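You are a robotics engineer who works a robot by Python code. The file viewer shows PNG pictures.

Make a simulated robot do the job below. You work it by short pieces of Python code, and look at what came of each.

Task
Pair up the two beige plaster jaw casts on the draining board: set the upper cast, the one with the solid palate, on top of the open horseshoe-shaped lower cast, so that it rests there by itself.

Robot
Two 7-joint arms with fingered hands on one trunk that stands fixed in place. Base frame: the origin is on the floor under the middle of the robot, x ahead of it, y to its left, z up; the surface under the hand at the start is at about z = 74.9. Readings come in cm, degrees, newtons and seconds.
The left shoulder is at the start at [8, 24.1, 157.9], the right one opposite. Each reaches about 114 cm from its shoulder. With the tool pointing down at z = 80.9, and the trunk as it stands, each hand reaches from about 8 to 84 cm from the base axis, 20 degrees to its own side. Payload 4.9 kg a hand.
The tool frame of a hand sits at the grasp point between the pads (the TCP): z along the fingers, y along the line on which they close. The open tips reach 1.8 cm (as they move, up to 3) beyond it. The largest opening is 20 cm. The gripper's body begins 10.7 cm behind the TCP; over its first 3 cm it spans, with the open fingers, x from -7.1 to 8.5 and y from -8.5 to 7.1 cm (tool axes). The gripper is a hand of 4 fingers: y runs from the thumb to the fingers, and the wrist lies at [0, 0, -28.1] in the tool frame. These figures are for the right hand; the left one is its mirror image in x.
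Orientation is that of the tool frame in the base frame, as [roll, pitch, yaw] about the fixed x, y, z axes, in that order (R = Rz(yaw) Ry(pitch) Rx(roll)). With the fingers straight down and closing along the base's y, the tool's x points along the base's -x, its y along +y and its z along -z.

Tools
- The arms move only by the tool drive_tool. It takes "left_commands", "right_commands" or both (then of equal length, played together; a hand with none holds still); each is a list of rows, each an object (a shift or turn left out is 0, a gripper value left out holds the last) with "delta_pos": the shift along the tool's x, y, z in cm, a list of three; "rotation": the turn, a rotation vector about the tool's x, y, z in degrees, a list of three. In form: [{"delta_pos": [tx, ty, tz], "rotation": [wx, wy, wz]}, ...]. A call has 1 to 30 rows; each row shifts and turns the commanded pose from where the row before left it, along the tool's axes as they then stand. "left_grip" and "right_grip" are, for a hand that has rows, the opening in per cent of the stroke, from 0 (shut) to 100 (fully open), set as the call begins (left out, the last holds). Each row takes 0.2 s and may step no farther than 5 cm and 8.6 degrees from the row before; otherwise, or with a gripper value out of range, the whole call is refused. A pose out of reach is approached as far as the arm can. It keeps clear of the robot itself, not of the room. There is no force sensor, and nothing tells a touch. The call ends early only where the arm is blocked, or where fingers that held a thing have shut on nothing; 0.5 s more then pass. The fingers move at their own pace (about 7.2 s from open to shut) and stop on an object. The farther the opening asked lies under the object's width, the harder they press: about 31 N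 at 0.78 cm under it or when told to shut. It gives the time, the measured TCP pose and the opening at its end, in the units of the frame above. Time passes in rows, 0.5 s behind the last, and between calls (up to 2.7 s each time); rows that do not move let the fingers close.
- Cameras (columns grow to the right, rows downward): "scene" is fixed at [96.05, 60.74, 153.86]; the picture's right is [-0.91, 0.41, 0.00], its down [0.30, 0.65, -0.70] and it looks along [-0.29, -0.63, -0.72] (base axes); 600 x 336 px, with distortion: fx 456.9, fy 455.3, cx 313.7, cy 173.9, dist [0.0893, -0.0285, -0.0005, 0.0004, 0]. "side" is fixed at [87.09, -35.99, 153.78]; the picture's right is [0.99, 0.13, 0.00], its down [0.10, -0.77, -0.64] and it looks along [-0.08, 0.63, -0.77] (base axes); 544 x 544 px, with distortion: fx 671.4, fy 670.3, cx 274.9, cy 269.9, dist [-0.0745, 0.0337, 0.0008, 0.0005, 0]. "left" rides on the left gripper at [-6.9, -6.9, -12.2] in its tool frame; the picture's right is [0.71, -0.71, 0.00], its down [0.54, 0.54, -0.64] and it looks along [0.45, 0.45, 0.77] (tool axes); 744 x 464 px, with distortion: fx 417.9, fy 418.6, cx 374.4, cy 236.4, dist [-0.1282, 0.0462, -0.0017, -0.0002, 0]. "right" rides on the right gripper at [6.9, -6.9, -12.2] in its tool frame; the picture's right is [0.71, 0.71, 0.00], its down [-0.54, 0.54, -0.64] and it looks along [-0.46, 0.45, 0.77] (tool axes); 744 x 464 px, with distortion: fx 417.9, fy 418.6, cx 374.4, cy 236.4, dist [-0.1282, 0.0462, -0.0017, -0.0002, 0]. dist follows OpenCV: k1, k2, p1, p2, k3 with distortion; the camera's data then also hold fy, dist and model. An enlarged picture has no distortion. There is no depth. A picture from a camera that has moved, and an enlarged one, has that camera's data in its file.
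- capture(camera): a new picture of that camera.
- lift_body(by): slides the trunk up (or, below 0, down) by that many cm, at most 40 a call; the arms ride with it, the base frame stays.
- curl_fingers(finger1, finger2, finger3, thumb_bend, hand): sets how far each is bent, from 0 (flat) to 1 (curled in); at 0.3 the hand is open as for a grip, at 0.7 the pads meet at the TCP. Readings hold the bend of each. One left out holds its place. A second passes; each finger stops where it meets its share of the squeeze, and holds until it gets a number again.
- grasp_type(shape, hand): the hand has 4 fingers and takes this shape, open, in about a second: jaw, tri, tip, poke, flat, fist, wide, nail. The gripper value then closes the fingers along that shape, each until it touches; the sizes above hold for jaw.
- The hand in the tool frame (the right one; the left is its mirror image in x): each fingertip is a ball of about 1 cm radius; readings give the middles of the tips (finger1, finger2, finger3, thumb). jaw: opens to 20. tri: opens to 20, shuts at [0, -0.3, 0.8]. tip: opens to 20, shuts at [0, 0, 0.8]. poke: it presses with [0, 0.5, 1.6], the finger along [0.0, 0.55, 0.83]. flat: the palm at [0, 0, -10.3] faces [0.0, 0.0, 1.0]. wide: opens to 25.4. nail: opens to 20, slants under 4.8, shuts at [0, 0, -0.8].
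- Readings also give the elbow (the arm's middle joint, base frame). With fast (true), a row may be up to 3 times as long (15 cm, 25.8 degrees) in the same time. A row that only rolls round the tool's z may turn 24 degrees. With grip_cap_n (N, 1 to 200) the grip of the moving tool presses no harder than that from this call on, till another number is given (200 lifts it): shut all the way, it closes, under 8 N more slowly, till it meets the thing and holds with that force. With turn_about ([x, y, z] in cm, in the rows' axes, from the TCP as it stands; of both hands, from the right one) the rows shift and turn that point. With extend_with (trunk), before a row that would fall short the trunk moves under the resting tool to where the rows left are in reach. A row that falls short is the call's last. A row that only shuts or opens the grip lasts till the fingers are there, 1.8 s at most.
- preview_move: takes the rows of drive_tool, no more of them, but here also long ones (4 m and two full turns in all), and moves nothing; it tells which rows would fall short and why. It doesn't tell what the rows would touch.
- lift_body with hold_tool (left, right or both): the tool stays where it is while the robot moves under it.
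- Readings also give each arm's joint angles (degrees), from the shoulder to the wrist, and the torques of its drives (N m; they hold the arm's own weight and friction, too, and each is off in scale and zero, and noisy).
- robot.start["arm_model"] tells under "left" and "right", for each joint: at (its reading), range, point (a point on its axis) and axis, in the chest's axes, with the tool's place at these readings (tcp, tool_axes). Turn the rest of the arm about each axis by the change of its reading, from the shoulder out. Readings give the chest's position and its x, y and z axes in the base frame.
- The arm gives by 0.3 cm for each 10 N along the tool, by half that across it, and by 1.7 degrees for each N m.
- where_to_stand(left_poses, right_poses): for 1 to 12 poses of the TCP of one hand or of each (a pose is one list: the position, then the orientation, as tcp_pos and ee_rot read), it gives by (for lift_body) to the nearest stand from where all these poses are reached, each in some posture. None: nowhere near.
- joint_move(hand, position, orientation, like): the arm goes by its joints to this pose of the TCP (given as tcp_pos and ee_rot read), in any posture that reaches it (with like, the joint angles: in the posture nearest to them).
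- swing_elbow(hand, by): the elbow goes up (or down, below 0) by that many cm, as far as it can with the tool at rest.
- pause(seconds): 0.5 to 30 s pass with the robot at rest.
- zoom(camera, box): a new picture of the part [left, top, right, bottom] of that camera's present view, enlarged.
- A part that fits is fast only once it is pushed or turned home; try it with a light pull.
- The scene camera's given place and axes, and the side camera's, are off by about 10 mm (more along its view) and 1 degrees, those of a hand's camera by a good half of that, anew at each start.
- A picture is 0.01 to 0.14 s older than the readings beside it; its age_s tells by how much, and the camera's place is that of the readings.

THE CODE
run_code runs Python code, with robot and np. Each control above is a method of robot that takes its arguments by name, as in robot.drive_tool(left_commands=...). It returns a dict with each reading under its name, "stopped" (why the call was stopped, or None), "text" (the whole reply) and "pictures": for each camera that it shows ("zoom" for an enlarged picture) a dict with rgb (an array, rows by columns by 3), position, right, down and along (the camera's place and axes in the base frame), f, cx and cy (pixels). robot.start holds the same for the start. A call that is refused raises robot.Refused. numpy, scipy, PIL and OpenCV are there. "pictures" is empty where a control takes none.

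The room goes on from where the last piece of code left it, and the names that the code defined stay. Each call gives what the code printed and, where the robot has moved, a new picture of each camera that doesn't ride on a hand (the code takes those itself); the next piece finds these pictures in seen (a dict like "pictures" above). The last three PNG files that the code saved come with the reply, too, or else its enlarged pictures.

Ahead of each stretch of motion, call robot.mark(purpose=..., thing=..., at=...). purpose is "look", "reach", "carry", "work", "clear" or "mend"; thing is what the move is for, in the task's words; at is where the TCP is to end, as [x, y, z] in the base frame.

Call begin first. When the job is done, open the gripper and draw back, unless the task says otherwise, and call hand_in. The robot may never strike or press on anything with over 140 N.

Request:
begin()

```text
The code runs in /workdir/runs/start0.
t: 0.0
left_tcp_pos: [58.95, 40.35, 94.56]
left_ee_rot: [-179.9, -0.2, -180.0]
left_opening: 19.99
left_shape: jaw
left_bend: [0.3, 0.3, 0.3, 0.3]
left_fingertips: [[-11.03, -0.02, 0.74], [0.03, 10.97, 0.8], [11.07, 0.02, 0.82], [0.07, -10.98, 0.81]]
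left_joint angles: [12.0, 10.6, 6.7, 96.6, -1.2, -107.0, 71.0]
left_joint torques: [-0.05, 23.03, 0.25, 13.15, -0.08, -0.04, 0.16]
left_elbow: [20.04, 27.31, 114.62]
right_tcp_pos: [68.48, -13.66, 104.77]
right_ee_rot: [180.0, -0.1, -179.9]
right_opening: 19.99
right_shape: jaw
right_bend: [0.3, 0.3, 0.3, 0.3]
right_fingertips: [[10.92, -0.06, 0.79], [-0.01, 10.9, 0.85], [-10.87, 0.07, 0.81], [0.01, -11.04, 0.88]]
right_joint angles: [-22.0, 24.5, 16.5, 92.2, -7.5, -115.5, -86.3]
right_joint torques: [-1.94, 34.65, -3.41, 12.36, 0.32, 0.06, 0.19]
right_elbow: [29.08, -17.01, 118.87]
trunk travel left (down, up): [-59.7, 24.3]
chest position: [0.64, 0.06, 157.96]
chest axes: [[1.0, -0.0002, -0.0039], [0.0002, 1.0, -0.0009], [0.0039, 0.0009, 1.0]]
at 0 s; pictures: scene, side
```

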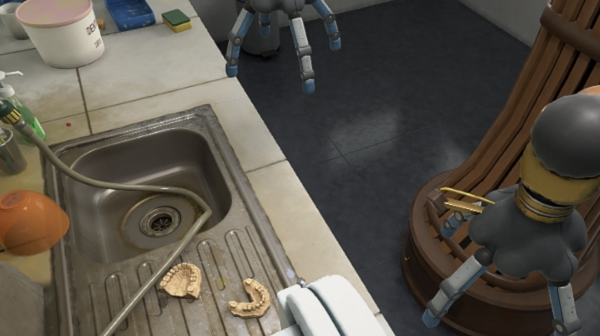

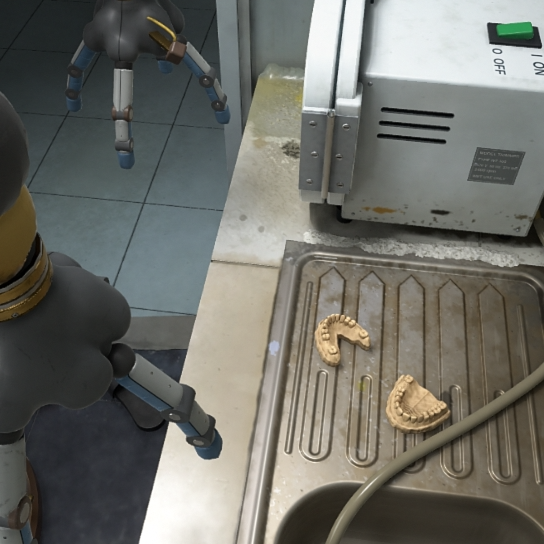

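```python
print(robot.start.keys())
print({k:{kk:vv for kk,vv in v.items() if kk!='rgb'} for k,v in robot.start['pictures'].items()})
z1=robot.zoom(camera='side',box=[300,290,470,460])
z2=robot.zoom(camera='scene',box=[145,245,285,330])
for z in (z1,z2):
    print(z['text']); p=z['pictures']['zoom']; print(p['rgb'].shape,{k:v for k,v in p.items() if k!='rgb'})
```

```text
dict_keys(['stopped', 'text', 't', 'left_tcp_pos', 'left_ee_rot', 'left_opening', 'left_shape', 'left_bend', 'left_fingertips', 'left_joint angles', 'left_joint torques', 'left_elbow', 'right_tcp_pos', 'right_ee_rot', 'right_opening', 'right_shape', 'right_bend', 'right_fingertips', 'right_joint angles', 'right_joint torques', 'right_elbow', 'trunk travel left (down, up)', 'chest position', 'chest axes', 'pictures', 'arm_model'])
{'scene': {'position': array([ 96.05,  60.74, 153.86]), 'right': array([-0.9099,  0.4149,  0.    ]), 'down': array([ 0.2979,  0.6534, -0.6959]), 'along': array([-0.2887, -0.6332, -0.7181]), 'f': 456.9, 'cx': 313.7, 'cy': 173.9, 'fy': 455.3, 'dist': array([ 0.0893, -0.0285, -0.0005,  0.0004,  0.    ]), 'model': 'radial', 'age_s': 0.073}, 'right': {'position': array([ 61.66, -20.47, 117.08]), 'right': array([-7.062e-01,  7.080e-01,  5.000e-04]), 'down': array([0.5435, 0.5417, 0.6412]), 'along': array([ 0.4536,  0.4532, -0.7674]), 'f': 417.9, 'cx': 374.4, 'cy': 236.4, 'fy': 418.6, 'dist': array([-0.1282,  0.0462, -0.0017, -0.0002,  0.    ]), 'model': 'radial', 'age_s': 0.044}, 'left': {'position': array([ 65.79,  33.64, 106.94]), 'right': array([-0.7072, -0.707 ,  0.0013]), 'down': array([-0.5412,  0.5425,  0.6425]), 'along': array([-0.455 ,  0.4537, -0.7663]), 'f': 417.9, 'cx': 374.4, 'cy': 236.4, 'fy': 418.6, 'dist': array([-0.1282,  0.0462, -0.0017, -0.0002,  0.    ]), 'model':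 'radial', 'age_s': 0.022}, 'side': {'position': array([ 87.09, -35.99, 153.78]), 'right': array([0.9914, 0.1307, 0.    ]), 'down': array([ 0.1009, -0.7654, -0.6355]), 'along': array([-0.0831,  0.6301, -0.7721]), 'f': 671.4, 'cx': 274.9, 'cy': 269.9, 'fy': 670.3, 'dist': array([-0.0745,  0.0337,  0.0008,  0.0005,  0.    ]), 'model': 'radial', 'age_s': 0.046}}
3.16 times; it has an f, cx and cy of its own
(544, 544, 3) {'position': array([ 87.09, -35.99, 153.78]), 'right': array([0.9914, 0.1307, 0.    ]), 'down': array([ 0.1009, -0.7654, -0.6355]), 'along': array([-0.0831,  0.6301, -0.7721]), 'f': 2119.4, 'cx': -78.9, 'cy': -63.5, 'age_s': 0.046}
3.92 times; it has an f, cx and cy of its own
(332, 600, 3) {'position': array([ 96.05,  60.74, 153.86]), 'right': array([-0.9099,  0.4149,  0.    ]), 'down': array([ 0.2979,  0.6534, -0.6959]), 'along': array([-0.2887, -0.6332, -0.7181]), 'f': 1791.6, 'cx': 682.3, 'cy': -276.6, 'age_s': 0.073}
at 0 s; pictures: 002_zoom.png, 003_zoom.png
```

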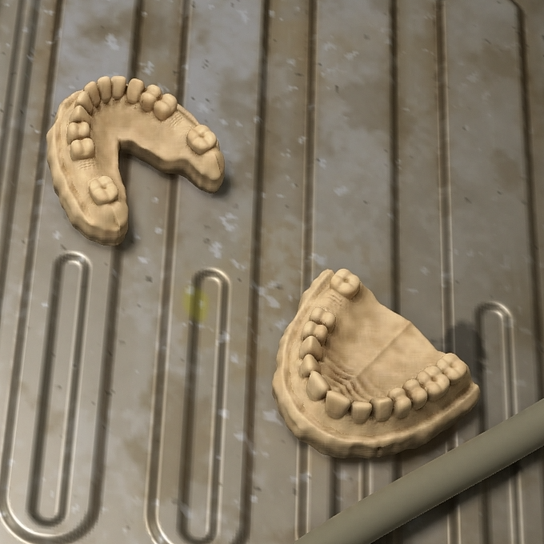

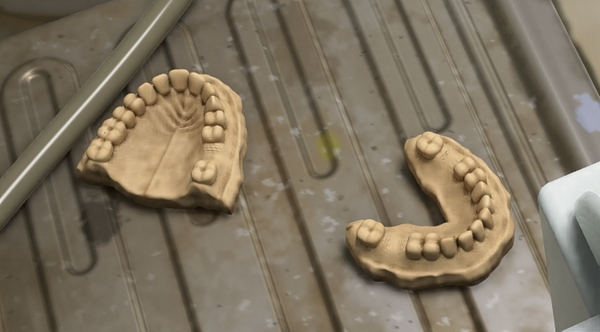

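```python
from PIL import Image
import cv2
def save(p,name,scale=1):
    im=Image.fromarray(p['rgb'] if isinstance(p,dict) else p)
    if scale!=1: im=im.resize((int(im.width*scale),int(im.height*scale)),Image.LANCZOS)
    im.save(name)
r=robot.capture(camera='right')['pictures']['right']
save(r,'r0.png')
S0=robot.start['pictures']['side'];C0=robot.start['pictures']['scene']
save(S0,'s0.png',2);save(C0,'c0.png',2)
print(robot.start['arm_model'])
```

```text
{'left': {'at': [12.01, 10.64, 6.72, 96.62, -1.24, -107.02, 71.0], 'range': [[-107.0, 107.0], [-66.0, 124.0], [-147.0, 147.0], [2.0, 147.0], [-164.0, 164.0], [-115.0, 115.0], [-172.0, 172.0]], 'point': [[7.33, 23.95, 11.1], [7.38, 23.96, 0.06], [9.85, 24.49, -13.11], [19.47, 27.03, -43.08], [32.59, 31.45, -43.07], [57.92, 40.17, -34.67], [57.97, 40.18, -41.67]], 'axis': [[-0.0039, -0.0009, 1.0], [0.2081, -0.9781, 0.0], [-0.1845, -0.0393, 0.9821], [0.3192, -0.9474, 0.0221], [-0.9021, -0.3109, -0.2993], [0.3254, -0.9456, 0.0014], [-0.007, -0.0009, 1.0]], 'slides': [False, False, False, False, False, False, False], 'tcp': [58.11, 40.2, -62.74], 'tool_axes': [[-1.0, 0.0002, -0.007], [0.0002, 1.0, 0.0009], [0.007, 0.0009, -1.0]]}, 'right': {'at': [-22.02, 24.54, 16.47, 92.22, -7.52, -115.51, -86.31], 'range': [[-107.0, 107.0], [-66.0, 124.0], [-147.0, 147.0], [2.0, 147.0], [-164.0, 164.0], [-115.0, 115.0], [-172.0, 172.0]], 'point': [[7.33, -24.24, 11.05], [7.38, -24.23, 0.02], [12.59, -22.13, -12.16], [28.54, -16.97, -38.92], [42.15, -15.55, -36.84], [67.35, -13.93, -24.58], [67.4, -13.92, -31.58]], 'axis': [[0.0039, 0.0009, -1.0], [0.3749, -0.9271, 0.0007], [0.3886, 0.1565, -0.908], [0.1209, -0.9856, -0.1181], [0.8977, 0.0578, 0.4368], [0.0644, -0.9979, -0.0004], [0.0068, 0.0009, -1.0]], 'slides': [False, False, False,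 False, False, False, False], 'tcp': [67.54, -13.9, -52.65], 'tool_axes': [[-1.0, 0.0, -0.0068], [0.0, 1.0, 0.0009], [0.0068, 0.0009, -1.0]]}}
at 0 s; pictures: r0.png, s0.png, c0.png
```

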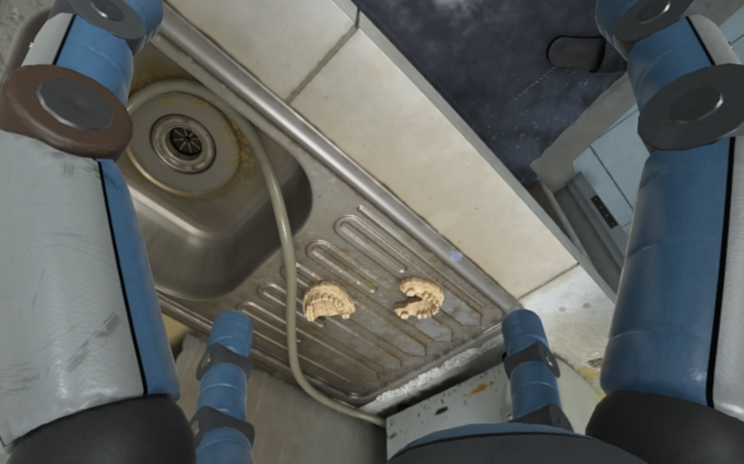

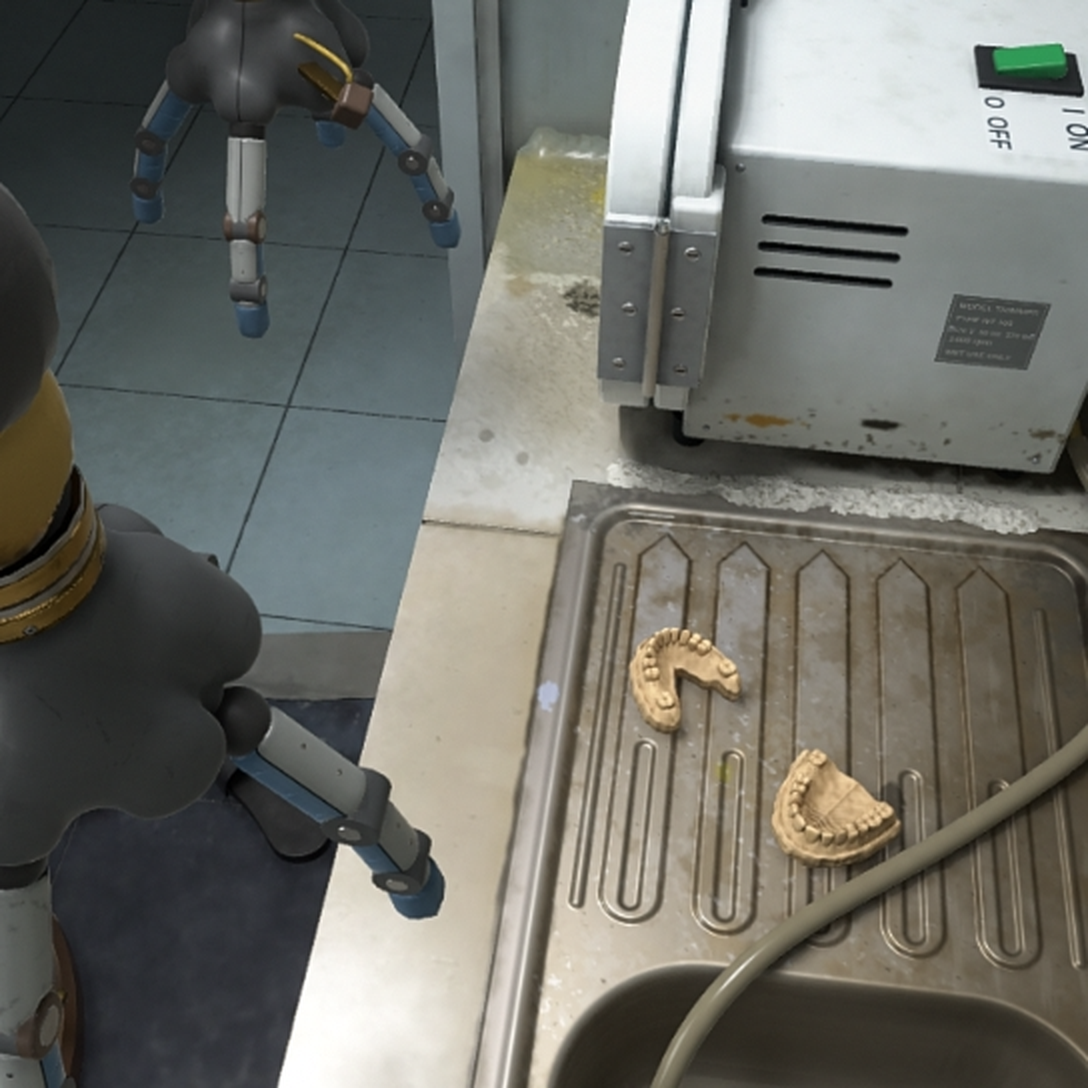

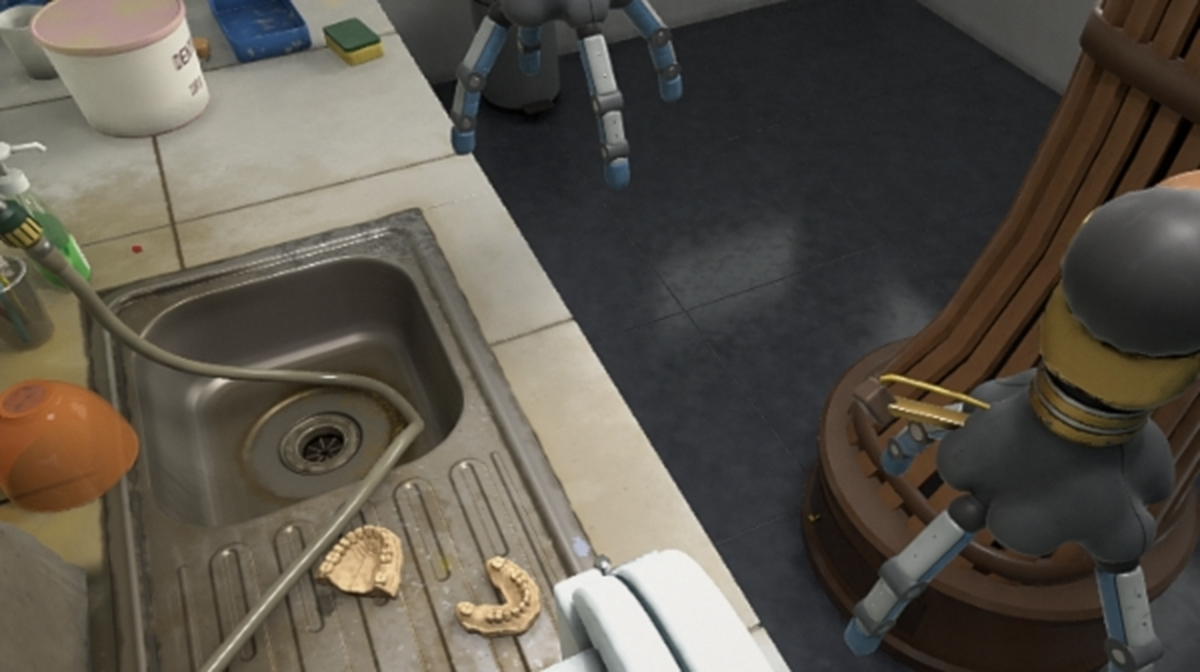

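```python
def Z(cam,box):
    z=robot.zoom(camera=cam,box=box); p=z['pictures']['zoom']; print(z['text'],p['rgb'].shape); return p
def grid(p,name,scale=2,step=50):
    im=cv2.resize(p['rgb'],None,fx=scale,fy=scale,interpolation=cv2.INTER_CUBIC)
    Image.fromarray(im).save(name)
sU=Z('side',[372,358,462,448]); sL=Z('side',[297,295,387,385])
cU=Z('scene',[130,253,230,309]); cL=Z('scene',[200,270,300,326])
rB=Z('right',[285,250,455,356])
grid(sU,'sU.png');grid(cU,'cU.png');grid(rB,'rB.png')
```

```text
5.94 times; it has an f, cx and cy of its own (544, 544, 3)
6.01 times; it has an f, cx and cy of its own (544, 544, 3)
5.92 times; it has an f, cx and cy of its own (332, 600, 3)
5.97 times; it has an f, cx and cy of its own (332, 600, 3)
4.28 times; it has an f, cx and cy of its own (462, 744, 3)
at 0 s; pictures: sU.png, cU.png, rB.png
```

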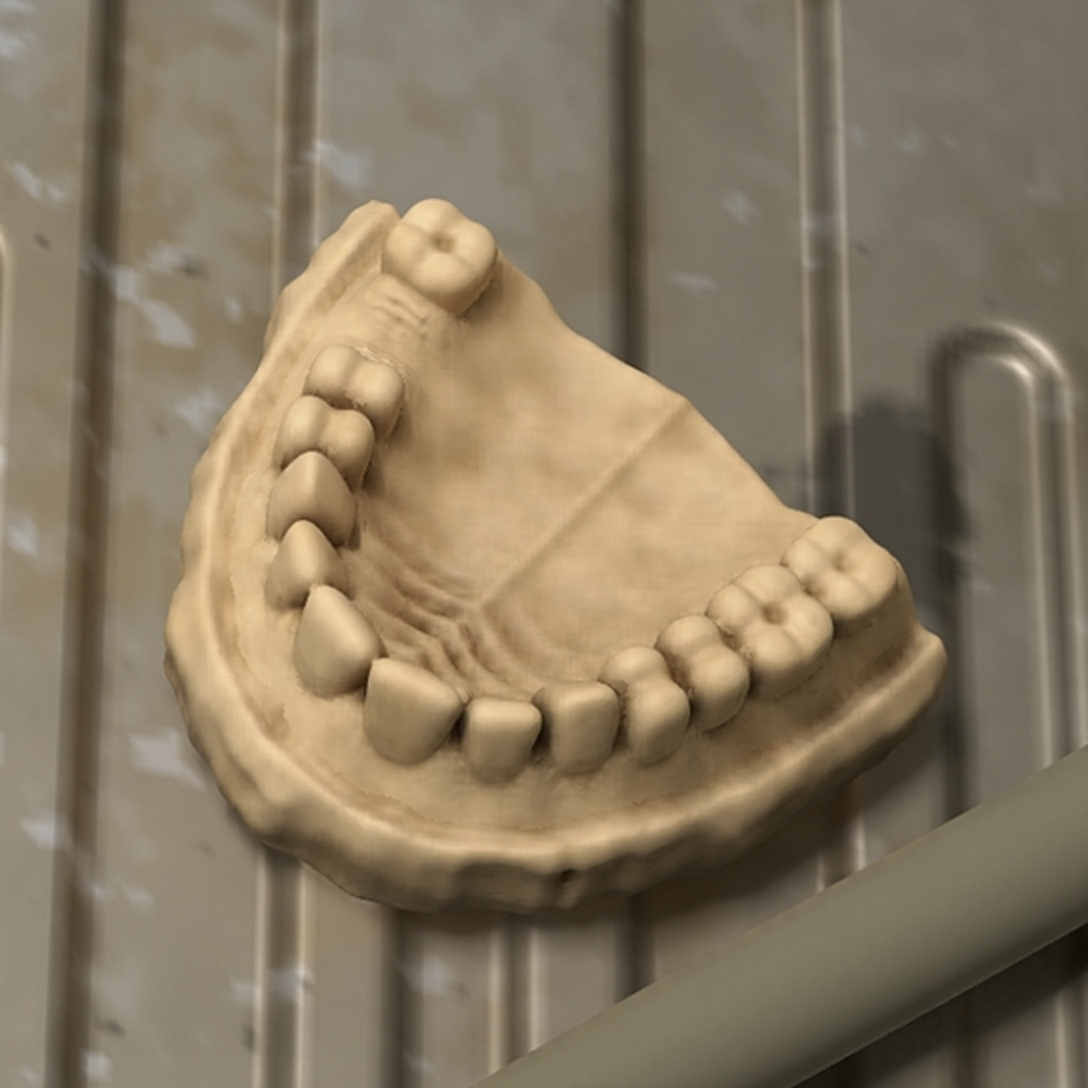

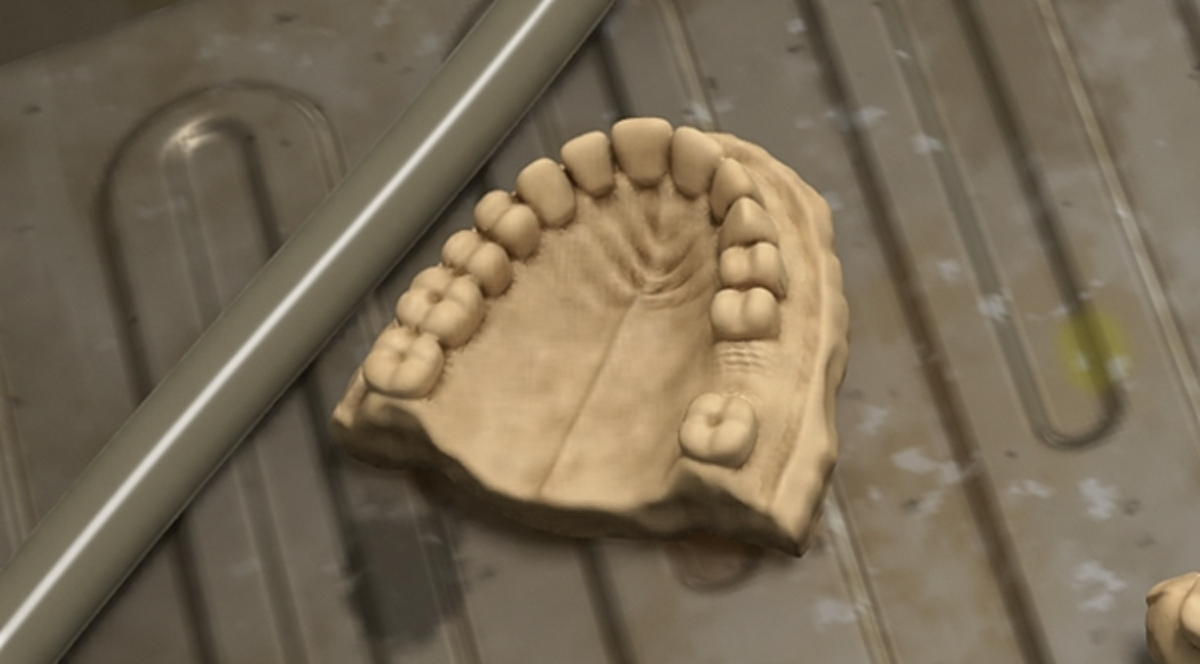

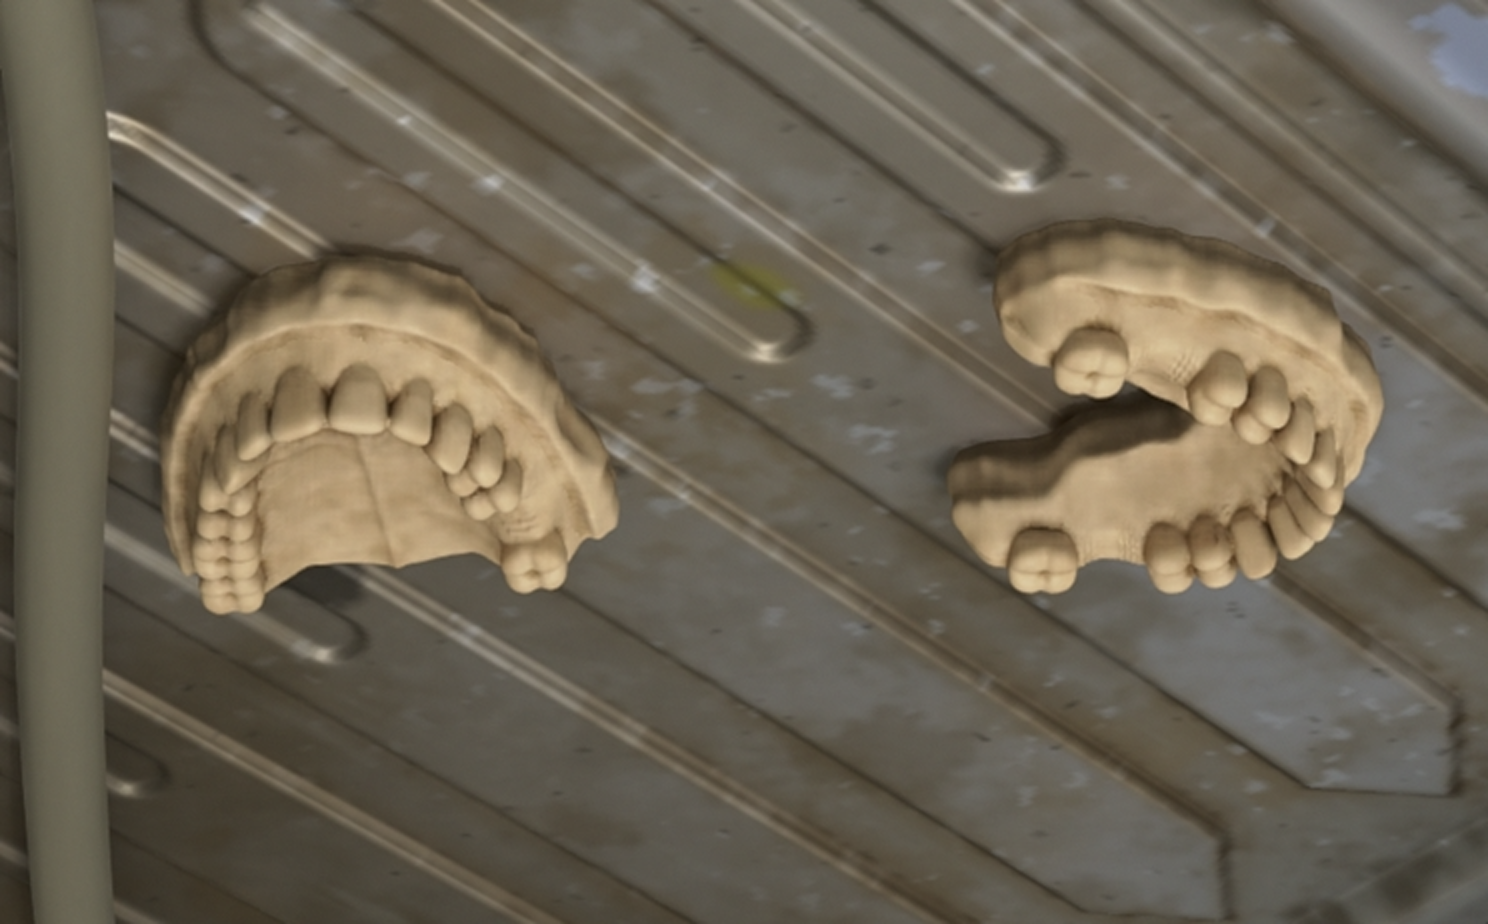

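```python
grid(sL,'sL.png');grid(cL,'cL.png')
```

```text
at 0 s; pictures: sL.png, cL.png
```

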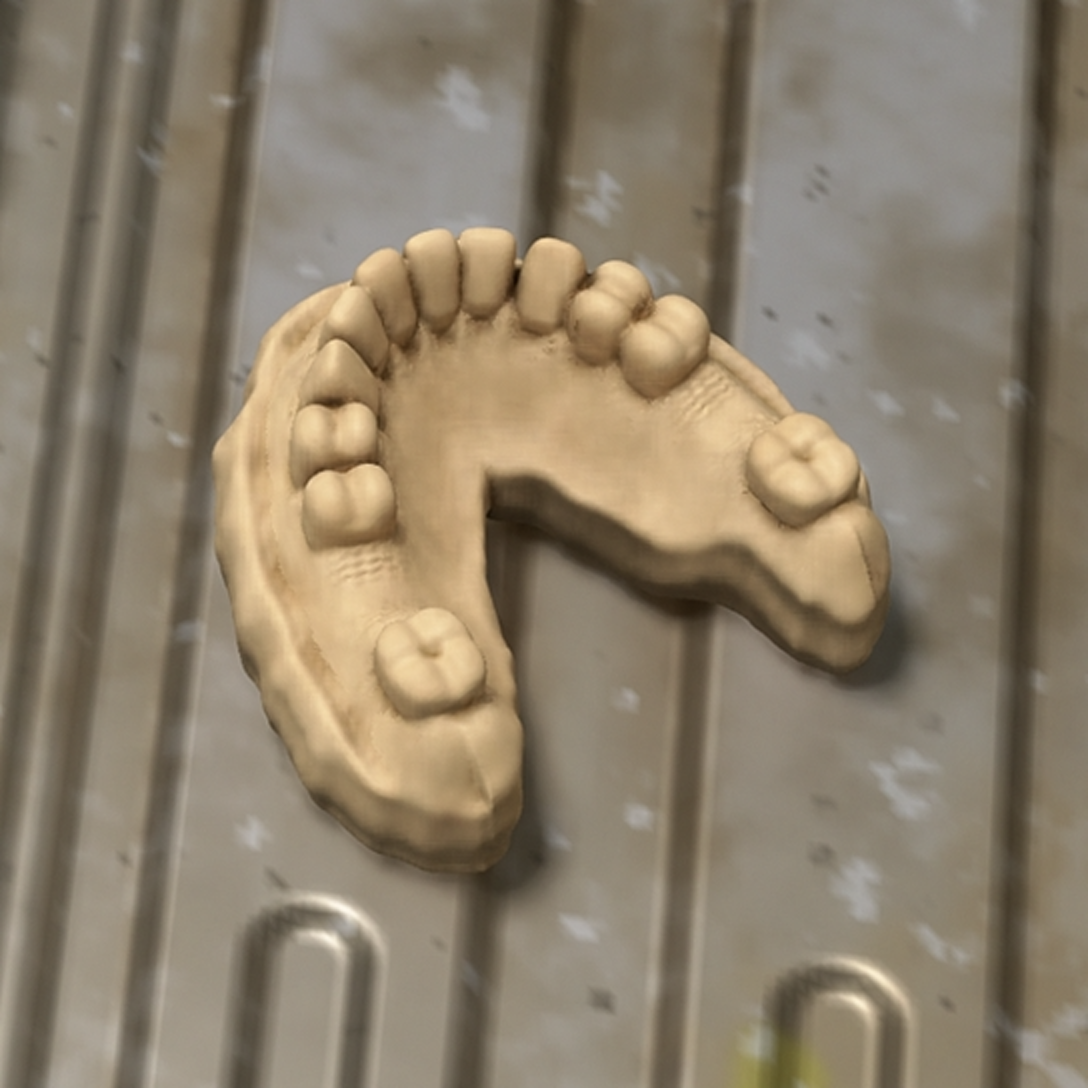

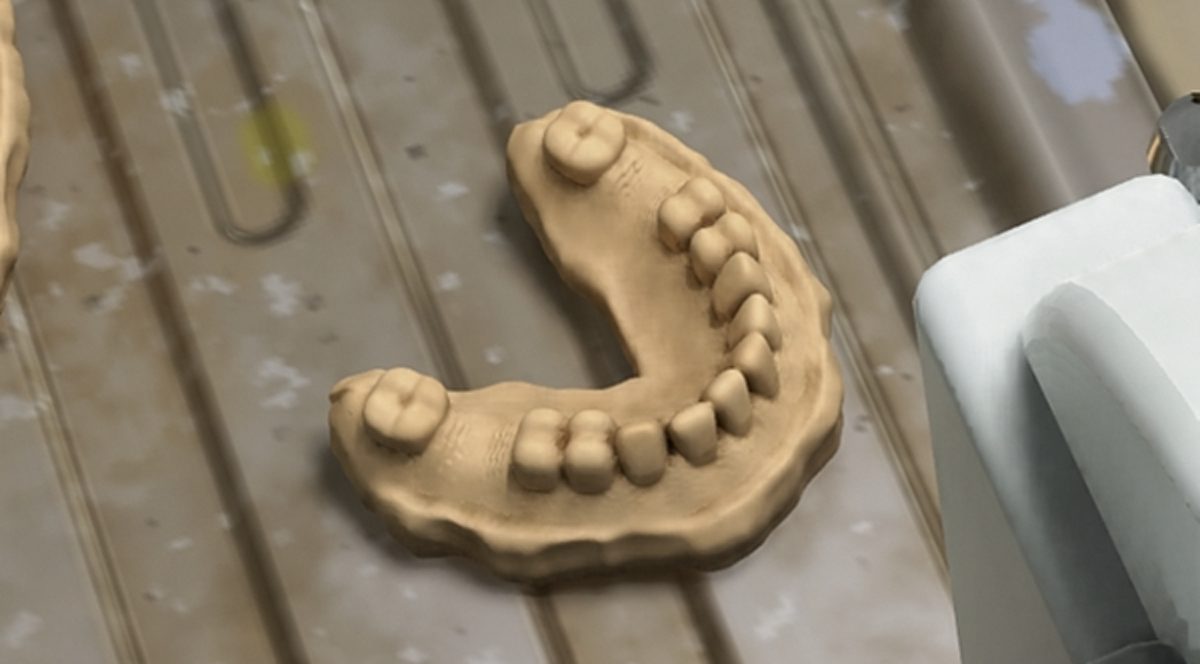

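```python
from scipy.spatial.transform import Rotation as Rot
def RM(e): return Rot.from_euler('xyz',e,degrees=True).as_matrix()
def proj(p,X):
    X=np.atleast_2d(X)-p['position']
    x=X@p['right']/(X@p['along']); y=X@p['down']/(X@p['along'])
    if 'dist' in p:
        k1,k2,p1,p2,k3=p['dist']; r2=x*x+y*y; k=1+k1*r2+k2*r2*r2
        x,y=x*k+2*p1*x*y+p2*(r2+2*x*x), y*k+p1*(r2+2*y*y)+2*p2*x*y
    return np.c_[p['f']*x+p['cx'],p.get('fy',p['f'])*y+p['cy']]
def tips(s,h): return np.array(s[h+'_tcp_pos'])+np.array(s[h+'_fingertips'])@RM(s[h+'_ee_rot']).T
TL=tips(robot.start,'left');TR=tips(robot.start,'right')
print(TL,TR)
sFL=Z('side',[55,20,240,205]); sFR=Z('side',[155,385,245,475]); cFR=Z('scene',[190,0,370,101]); cFL=Z('scene',[405,224,600,334])
def ov(p,X,scale=2,rad=None):
    im=cv2.resize(p['rgb'],None,fx=scale,fy=scale,interpolation=cv2.INTER_CUBIC)
    for x,u in zip(X,proj(p,X)):
        u=(u+.5)*scale-.5
        d=(x-p['position'])@p['along']
        if abs(u).max()<5000:
            cv2.circle(im,(int(round(u[0])),int(round(u[1]))),2,(255,0,0),-1)
            if rad: cv2.circle(im,(int(round(u[0])),int(round(u[1]))),int(rad*p['f']*scale/d),(255,0,0),1)
    return im
T=np.r_[TL,TR]
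save(np.hstack([ov(sFL,T,2,1),ov(sFR,T,2,1)[:,200:900]]),'a.png');save(ov(cFR,T,2,1),'b.png');save(ov(cFL,T,2,1),'c.png')
```

```text
[[69.97734985 40.32870849 93.78153866]
 [58.91714083 51.31858703 93.74096468]
 [47.87720499 40.3685688  93.77861285]
 [58.8772399  29.36860301 93.7694141 ]] [[ 57.55875918 -13.73906127 103.99906019]
 [ 68.46949236  -2.76000174 103.91998384]
 [ 79.348431   -13.57103088 103.94102951]
 [ 68.48773257 -24.70000332 103.89001879]]
2.87 times; it has an f, cx and cy of its own (544, 544, 3)
5.94 times; it has an f, cx and cy of its own (544, 544, 3)
3.33 times; it has an f, cx and cy of its own (332, 600, 3)
3.03 times; it has an f, cx and cy of its own (332, 600, 3)
at 0 s; pictures: a.png, b.png, c.png
```

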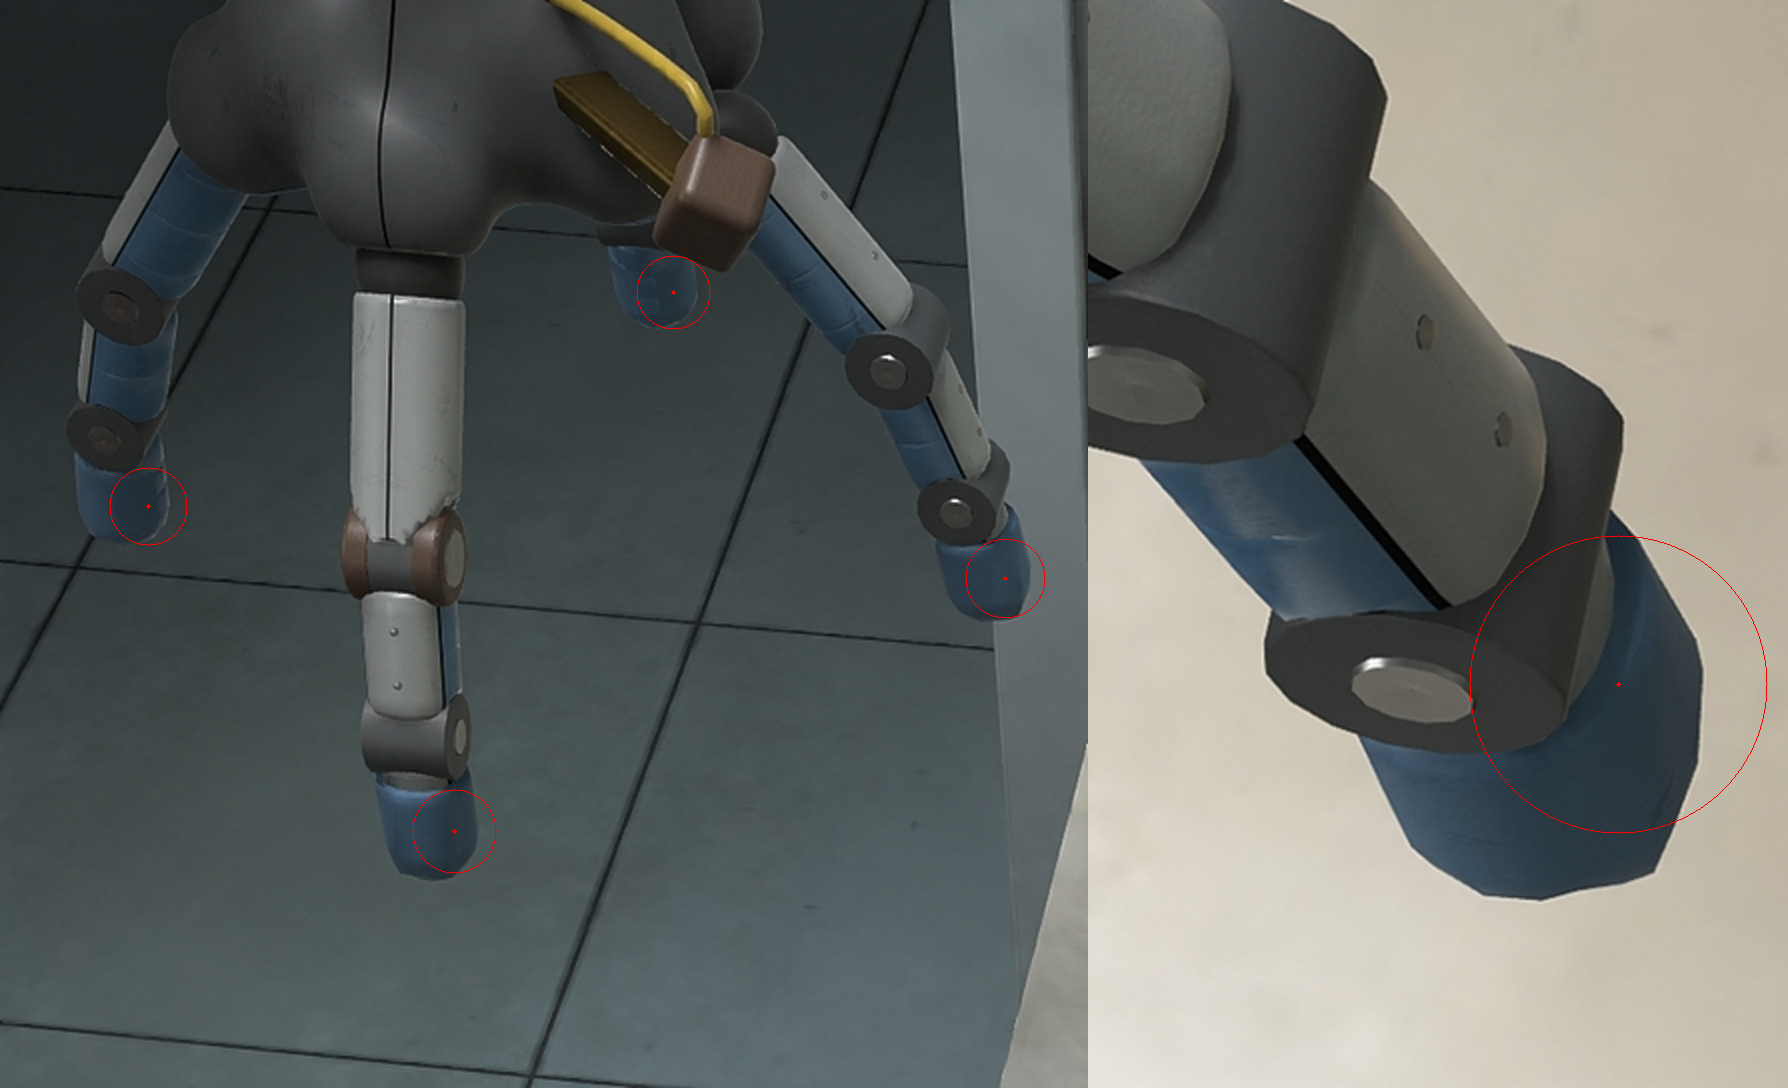

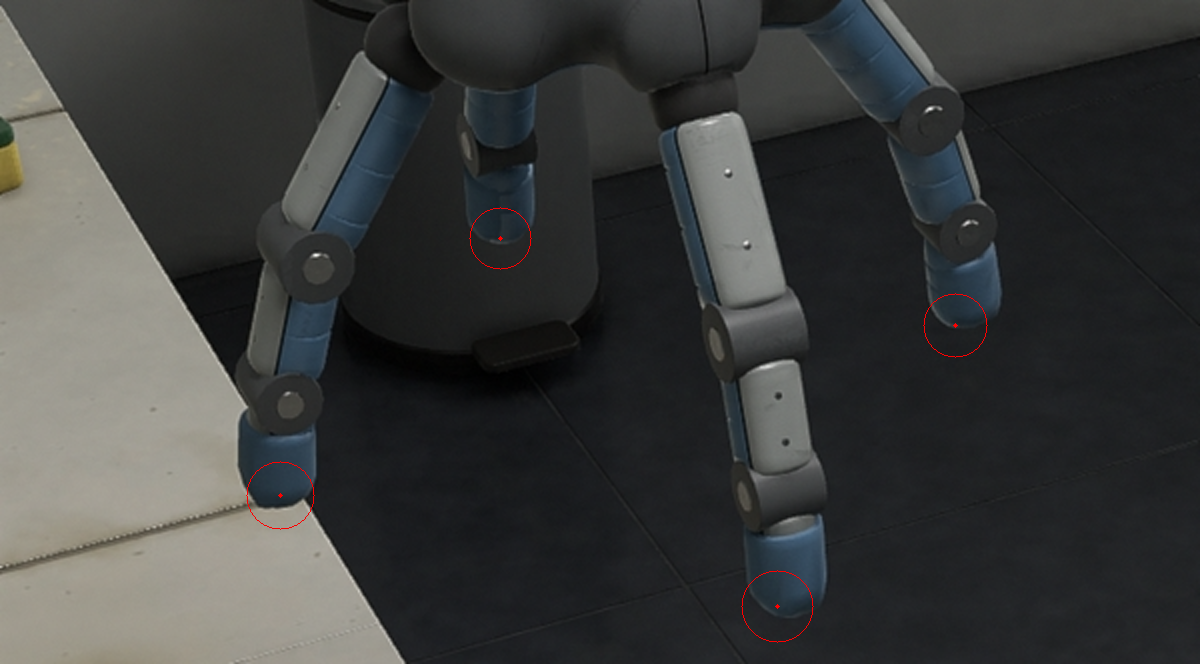

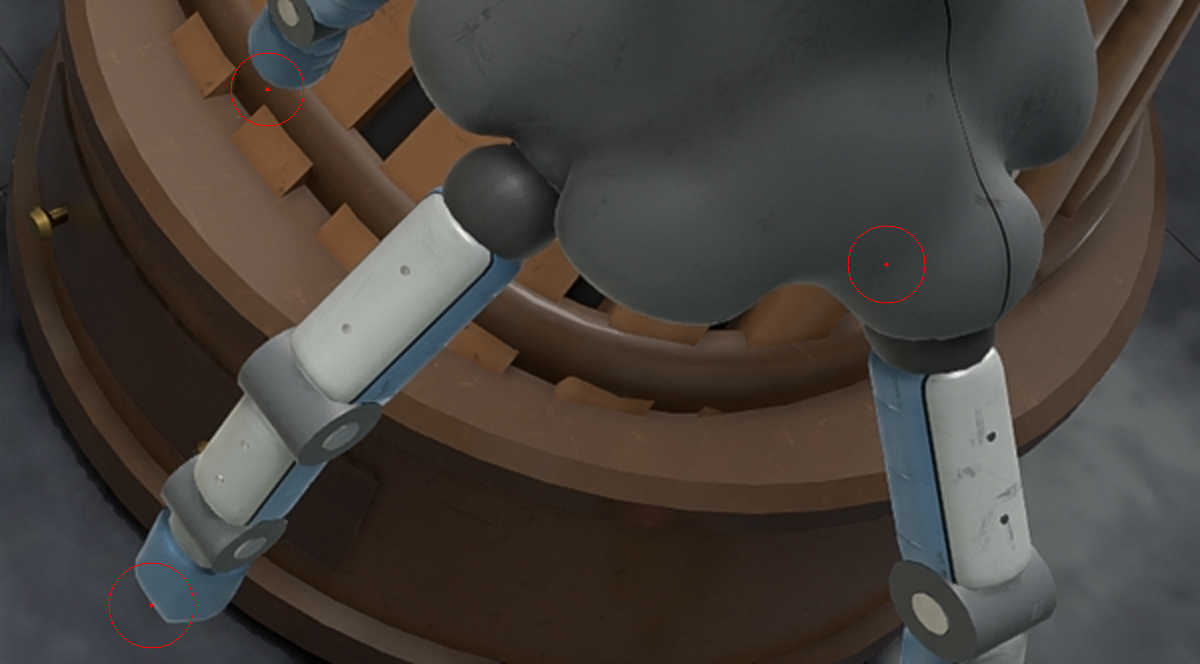

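```python
from scipy.optimize import least_squares
for p in (sU,sL,sFL,sFR,S0): p['cam']='side'
for p in (cU,cL,cFL,cFR,C0): p['cam']='scene'
for p in (rB,r): p['cam']='right'
def h2(u,s=2): return (np.array(u,float)+.5)/s-.5
OBS={
'U_mA':[(sU,(442,243)),(cU,(718,424)),(rB,(535,570))],
'U_mB':[(sU,(840,566)),(cU,(403,358)),(rB,(232,594))],
'U_mB1':[(sU,(771,612)),(cU,(437,296)),(rB,(226,553))],
'U_back':[(sU,(686,402)),(cU,(538,496)),(rB,(394,567))],
'U_i1':[(sU,(402,668)),(cU,(641,122)),(rB,(299,434))],
'U_i2':[(sU,(337,606)),(cU,(698,136)),(rB,(358,429))],
'U_cA':[(sU,(380,206)),(cU,(797,535))],
'U_cB':[(sU,(936,641)),(cU,(338,414))],
'L_m1':[(sL,(431,650)),(cL,(583,132)),(rB,(1093,371))],
'L_m2':[(sL,(803,456)),(cL,(405,400)),(rB,(1043,571))],
'L_notch':[(sL,(488,470)),(cL,(640,377))],
'b_dark':[(sL,(600,998)),(cL,(415,151)),(rB,(880,248))],
'b_w1':[(sL,(637,816)),(cL,(449,281)),(rB,(967,326))],
'b_w2':[(sL,(579,927)),(cL,(451,190)),(rB,(930,266))],
'b_w3':[(sL,(627,699)),(cL,(494,355))],
'b_w4':[(sL,(251,833)),(cL,(680,121)),(rB,(1118,182))],
'b_w5':[(sU,(40,828)),(cU,(926,145))],
'b_w6':[(sU,(338,163)),(cU,(835,610)),(rB,(795,436))],
}
OBS={k:[(p,h2(u)) for p,u in v] for k,v in OBS.items()}
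KN=[(sFL,(988,580),TL[0]),(sFL,(655,290),TL[1]),(sFL,(126,502),TL[2]),(sFL,(431,836),TL[3]),(sFR,(657,748),TR[2]),
(cFR,(279,473),TR[2]),(cFR,(500,212),TR[3]),(cFR,(788,580),TR[1]),(cFR,(964,294),TR[0]),(cFL,(291,52),TL[3]),(cFL,(186,580),TL[0])]
KN=[(p,h2(u),X) for p,u,X in KN]
CAMS=['side','scene','right']; COR={c:np.zeros(6) for c in CAMS}
def cor(p,C=None):
    c=(C or COR)[p['cam']]
    A=np.c_[p['right'],p['down'],p['along']]
    q=dict(p); q['position']=p['position']+A@c[:3]
    B=A@Rot.from_rotvec(c[3:],degrees=True).as_matrix()
    q['right'],q['down'],q['along']=B.T
    return q
def ray(p,u):
    if 'dist' in p:
        K=np.array([[p['f'],0,p['cx']],[0,p['fy'],p['cy']],[0,0,1]])
        x,y=cv2.undistortPoints(np.array([[u]],float),K,np.array(p['dist']))[0,0]
    else: x,y=(u[0]-p['cx'])/p['f'],(u[1]-p['cy'])/p['f']
    d=p['along']+x*p['right']+y*p['down']; return p['position'],d/np.linalg.norm(d)
def tri(obs):
    A=np.zeros((3,3));b=np.zeros(3)
    for p,u in obs:
        o,d=ray(cor(p),u);M=np.eye(3)-np.outer(d,d);A+=M;b+=M@o
    return np.linalg.solve(A,b)
def onz(p,u,z):
    o,d=ray(cor(p),u); return o+d*(z-o[2])/d[2]
def err(q,u,X): return (proj(q,X)[0]-u)*((X-q['position'])@q['along'])/q['f']
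def BA():
    global COR,PT
    names=list(OBS); x0=np.r_[np.concatenate([COR[c] for c in CAMS]),np.concatenate([tri(OBS[n]) for n in names])]
    def f(x):
        C={c:x[6*i:6*i+6] for i,c in enumerate(CAMS)}; R=[]
        for c in CAMS: R+=list(C[c]/(np.array([.6,.6,1.,.6,.6,.6])*(0.55 if c=='right' else 1)))
        for i,n in enumerate(names):
            X=x[18+3*i:21+3*i]
            for p,u in OBS[n]: R+=list(err(cor(p,C),u,X)/.05)
        for p,u,X in KN: R+=list(err(cor(p,C),u,X)/.13)
        return np.array(R)
    s=least_squares(f,x0); x=s.x
    COR={c:x[6*i:6*i+6] for i,c in enumerate(CAMS)}; PT={n:x[18+3*i:21+3*i] for i,n in enumerate(names)}
    sd=np.sqrt(np.diag(np.linalg.inv(s.jac.T@s.jac)))
    print(COR,s.cost)
    for i,n in enumerate(names): print(n,PT[n],sd[18+3*i:21+3*i],[round(float(np.linalg.norm(err(cor(p),u,PT[n]))),2) for p,u in OBS[n]])
    print([err(cor(p),u,X) for p,u,X in KN])
np.set_printoptions(precision=2,suppress=True,linewidth=160)
BA()
```

```text
{'side': array([ 0.76,  0.47,  1.89,  0.54, -0.32, -0.07]), 'scene': array([ 0.29,  1.85,  1.74,  0.84, -0.41,  0.34]), 'right': array([ 1.75, -0.39,  0.94, -0.69, -1.17,  0.67])} 774.8187962144913
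U_mA [98.48 11.07 77.68] [0.13 0.12 0.18] [0.05, 0.09, 0.13]
U_mB [102.65   7.8   77.61] [0.14 0.13 0.19] [0.08, 0.08, 0.12]
U_mB1 [101.89   7.04  77.7 ] [0.14 0.12 0.19] [0.07, 0.03, 0.06]
U_back [101.35  10.25  76.4 ] [0.14 0.12 0.19] [0.13, 0.1, 0.18]
U_i1 [98.11  5.62 78.25] [0.13 0.12 0.18] [0.13, 0.11, 0.02]
U_i2 [97.38  6.24 78.23] [0.13 0.12 0.18] [0.07, 0.06, 0.02]
U_cA [97.92 12.47 76.02] [0.13 0.12 0.19] [0.08, 0.07]
U_cB [103.83   7.67  76.47] [0.15 0.13 0.21] [0.05, 0.05]
L_m1 [88.45 14.12 77.79] [0.11 0.1  0.16] [0.05, 0.06, 0.11]
L_m2 [92.39 17.26 77.74] [0.11 0.1  0.17] [0.09, 0.15, 0.23]
L_notch [88.86 17.66 76.3 ] [0.11 0.1  0.17] [0.01, 0.01]
b_dark [90.72 11.63 75.15] [0.12 0.11 0.18] [0.08, 0.06, 0.12]
b_w1 [90.98 14.04 75.13] [0.12 0.11 0.18] [0.09, 0.12, 0.19]
b_w2 [90.43 12.53 75.14] [0.12 0.11 0.18] [0.08, 0.08, 0.14]
b_w3 [90.68 15.62 75.04] [0.12 0.11 0.18] [0.0, 0.0]
b_w4 [86.73 13.07 75.44] [0.11 0.1  0.17] [0.08, 0.07, 0.12]
b_w5 [94.39  5.25 74.59] [0.13 0.12 0.19] [0.33, 0.32]
b_w6 [97.14 13.93 74.58] [0.13 0.12 0.19] [0.58, 0.88, 1.37]
[array([ 0.1 , -0.03]), array([0.1 , 0.07]), array([-0.08,  0.11]), array([-0.07, -0.06]), array([-0.19,  0.1 ]), array([ 0.01, -0.14]), array([0.1, 0.1]), array([-0.12, -0.2 ]), array([0.01, 0.05]), array([0.24, 0.31]), array([-0.01,  0.21])]
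at 0 s; pictures: none, as the robot has not moved
```

```python
del OBS['b_w5'],OBS['b_w6']
BA()
def ortho(p,x0,x1,y0,y1,z,res=0.03):
    xs=np.arange(x0,x1,res);ys=np.arange(y1,y0,-res)
    X,Y=np.meshgrid(xs,ys);u=proj(cor(p),np.c_[X.ravel(),Y.ravel(),np.full(X.size,z)]).astype(np.float32)
    return cv2.remap(p['rgb'],u[:,0].reshape(X.shape),u[:,1].reshape(X.shape),cv2.INTER_CUBIC)
def Z(cam,box):
    z=robot.zoom(camera=cam,box=box); p=z['pictures']['zoom']; p['cam']=cam; return p
sW=Z('side',[290,290,544,544]); cW=Z('scene',[70,195,320,336]); rW=Z('right',[200,200,510,393])
save(np.hstack([ortho(p,84,112,-6,22,75,0.045) for p in (sW,cW,rW)]),'a.png')
```

```text
{'side': array([ 0.19, -0.26,  0.56,  0.01,  0.22, -0.42]), 'scene': array([-0.48,  0.27,  0.55, -0.28,  0.05,  0.68]), 'right': array([ 0.09,  0.1 , -0.54,  0.01,  0.08, -0.03])} 14.920307573383088
U_mA [99.1  11.06 77.46] [0.13 0.12 0.19] [0.02, 0.02, 0.01]
U_mB [103.33   7.74  77.43] [0.14 0.13 0.2 ] [0.04, 0.03, 0.03]
U_mB1 [102.55   6.97  77.52] [0.14 0.13 0.2 ] [0.05, 0.03, 0.05]
U_back [102.02  10.24  76.15] [0.14 0.12 0.2 ] [0.04, 0.02, 0.03]
U_i1 [98.72  5.51 78.05] [0.13 0.12 0.18] [0.08, 0.07, 0.01]
U_i2 [97.99  6.15 78.02] [0.13 0.12 0.18] [0.03, 0.03, 0.02]
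U_cA [98.59 12.44 75.81] [0.13 0.12 0.2 ] [0.09, 0.09]
U_cB [104.57   7.56  76.33] [0.15 0.13 0.21] [0.0, 0.0]
L_m1 [88.89 14.18 77.45] [0.11 0.1  0.17] [0.03, 0.02, 0.03]
L_m2 [92.88 17.38 77.45] [0.11 0.1  0.18] [0.01, 0.0, 0.01]
L_notch [89.39 17.72 75.97] [0.11 0.1  0.18] [0.0, 0.0]
b_dark [91.22 11.66 74.72] [0.12 0.11 0.18] [0.02, 0.01, 0.01]
b_w1 [91.48 14.12 74.7 ] [0.12 0.11 0.18] [0.02, 0.01, 0.02]
b_w2 [90.92 12.57 74.7 ] [0.12 0.11 0.18] [0.02, 0.01, 0.01]
b_w3 [91.24 15.66 74.69] [0.12 0.11 0.19] [0.0, 0.0]
b_w4 [87.15 13.13 74.97] [0.11 0.1  0.17] [0.02, 0.01, 0.02]
[array([-0.  ,  0.04]), array([0.04, 0.04]), array([-0.02, -0.  ]), array([-0.02, -0.09]), array([-0.06, -0.04]), array([ 0.11, -0.01]), array([-0.01,  0.01]), array([-0.08, -0.07]), array([-0.14, -0.01]), array([0.05, 0.16]), array([-0.03, -0.05])]
at 0 s; pictures: a.png
```

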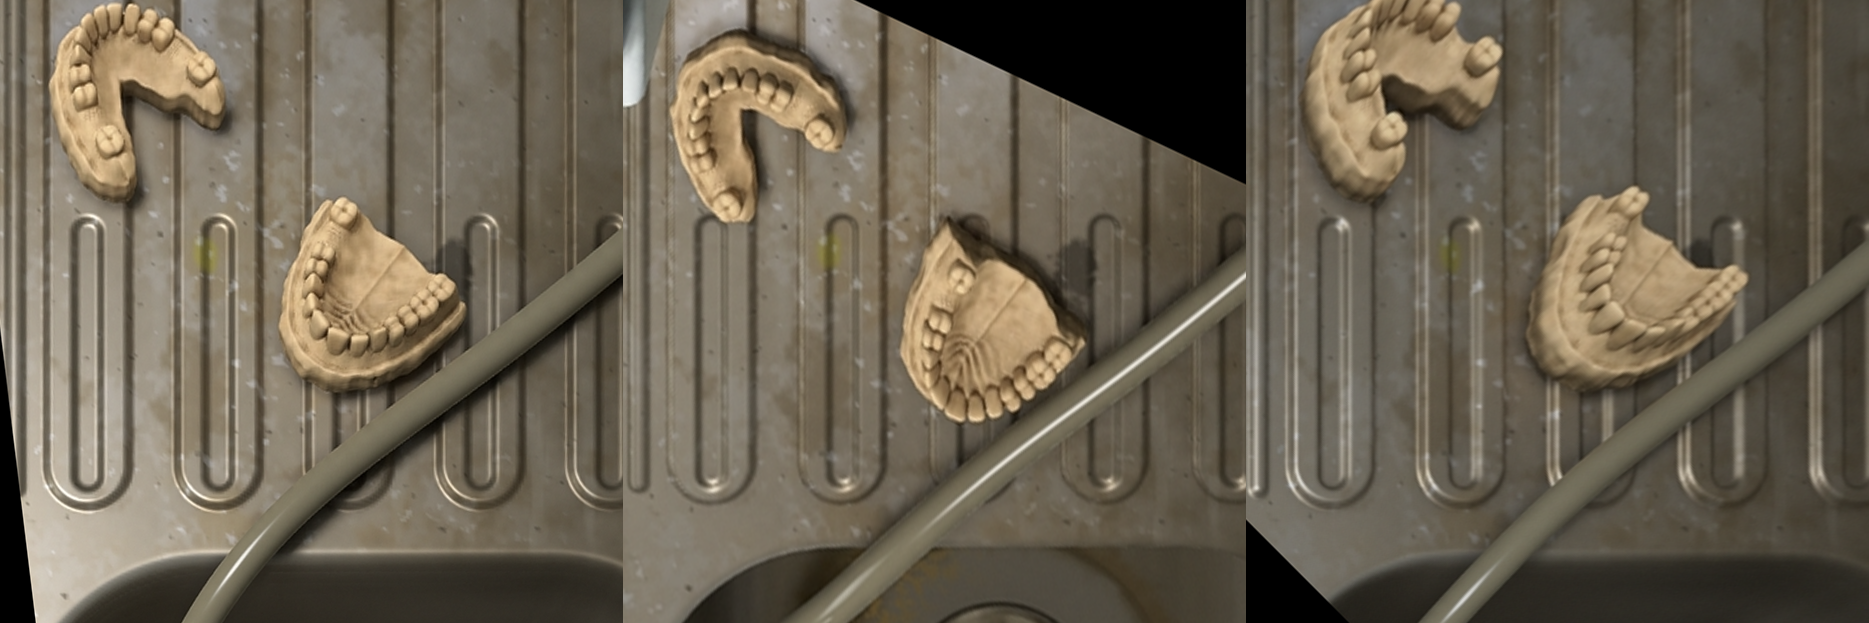

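```python
sT=Z('side',[270,0,544,274]); cT=Z('scene',[250,252,400,336]); 
l0=robot.capture(camera='left')['pictures']['left']
grid(sT,'a.png');grid(cT,'b.png');save(l0,'c.png')
print('pin',tri([(S0,h2((662,226))),(C0,h2((603,562)))]))
for u in [(421,521),(517,155),(270,1085),(360,760)]: print('edge side',onz(S0,h2(u),75))
for u in [(572,318),(475,155),(762,625),(395,32)]: print('edge scene',onz(C0,h2(u),75))
for u in [(572,482),(688,445),(1055,472)]: print(u,onz(S0,h2(u),75),onz(S0,h2(u),77))
```

```text
pin [ 85.4   32.19 102.4 ]
edge side [69.07 29.26 75.  ]
edge side [69.13 77.86 75.  ]
edge side [ 68.65 -13.6   75.  ]
edge side [69.09  8.08 75.  ]
edge scene [ 69.18 -15.59  75.  ]
edge scene [ 68.78 -53.81  75.  ]
edge scene [68.98 29.08 75.  ]
edge scene [ 69.41 -95.11  75.  ]
(572, 482) [80.03 34.88 75.  ] [80.21 33.09 77.  ]
(688, 445) [88.79 40.19 75.  ] [88.75 38.26 77.  ]
(1055, 472) [118.26  41.48  75.  ] [117.47  39.52  77.  ]
at 0 s; pictures: a.png, b.png, c.png
```

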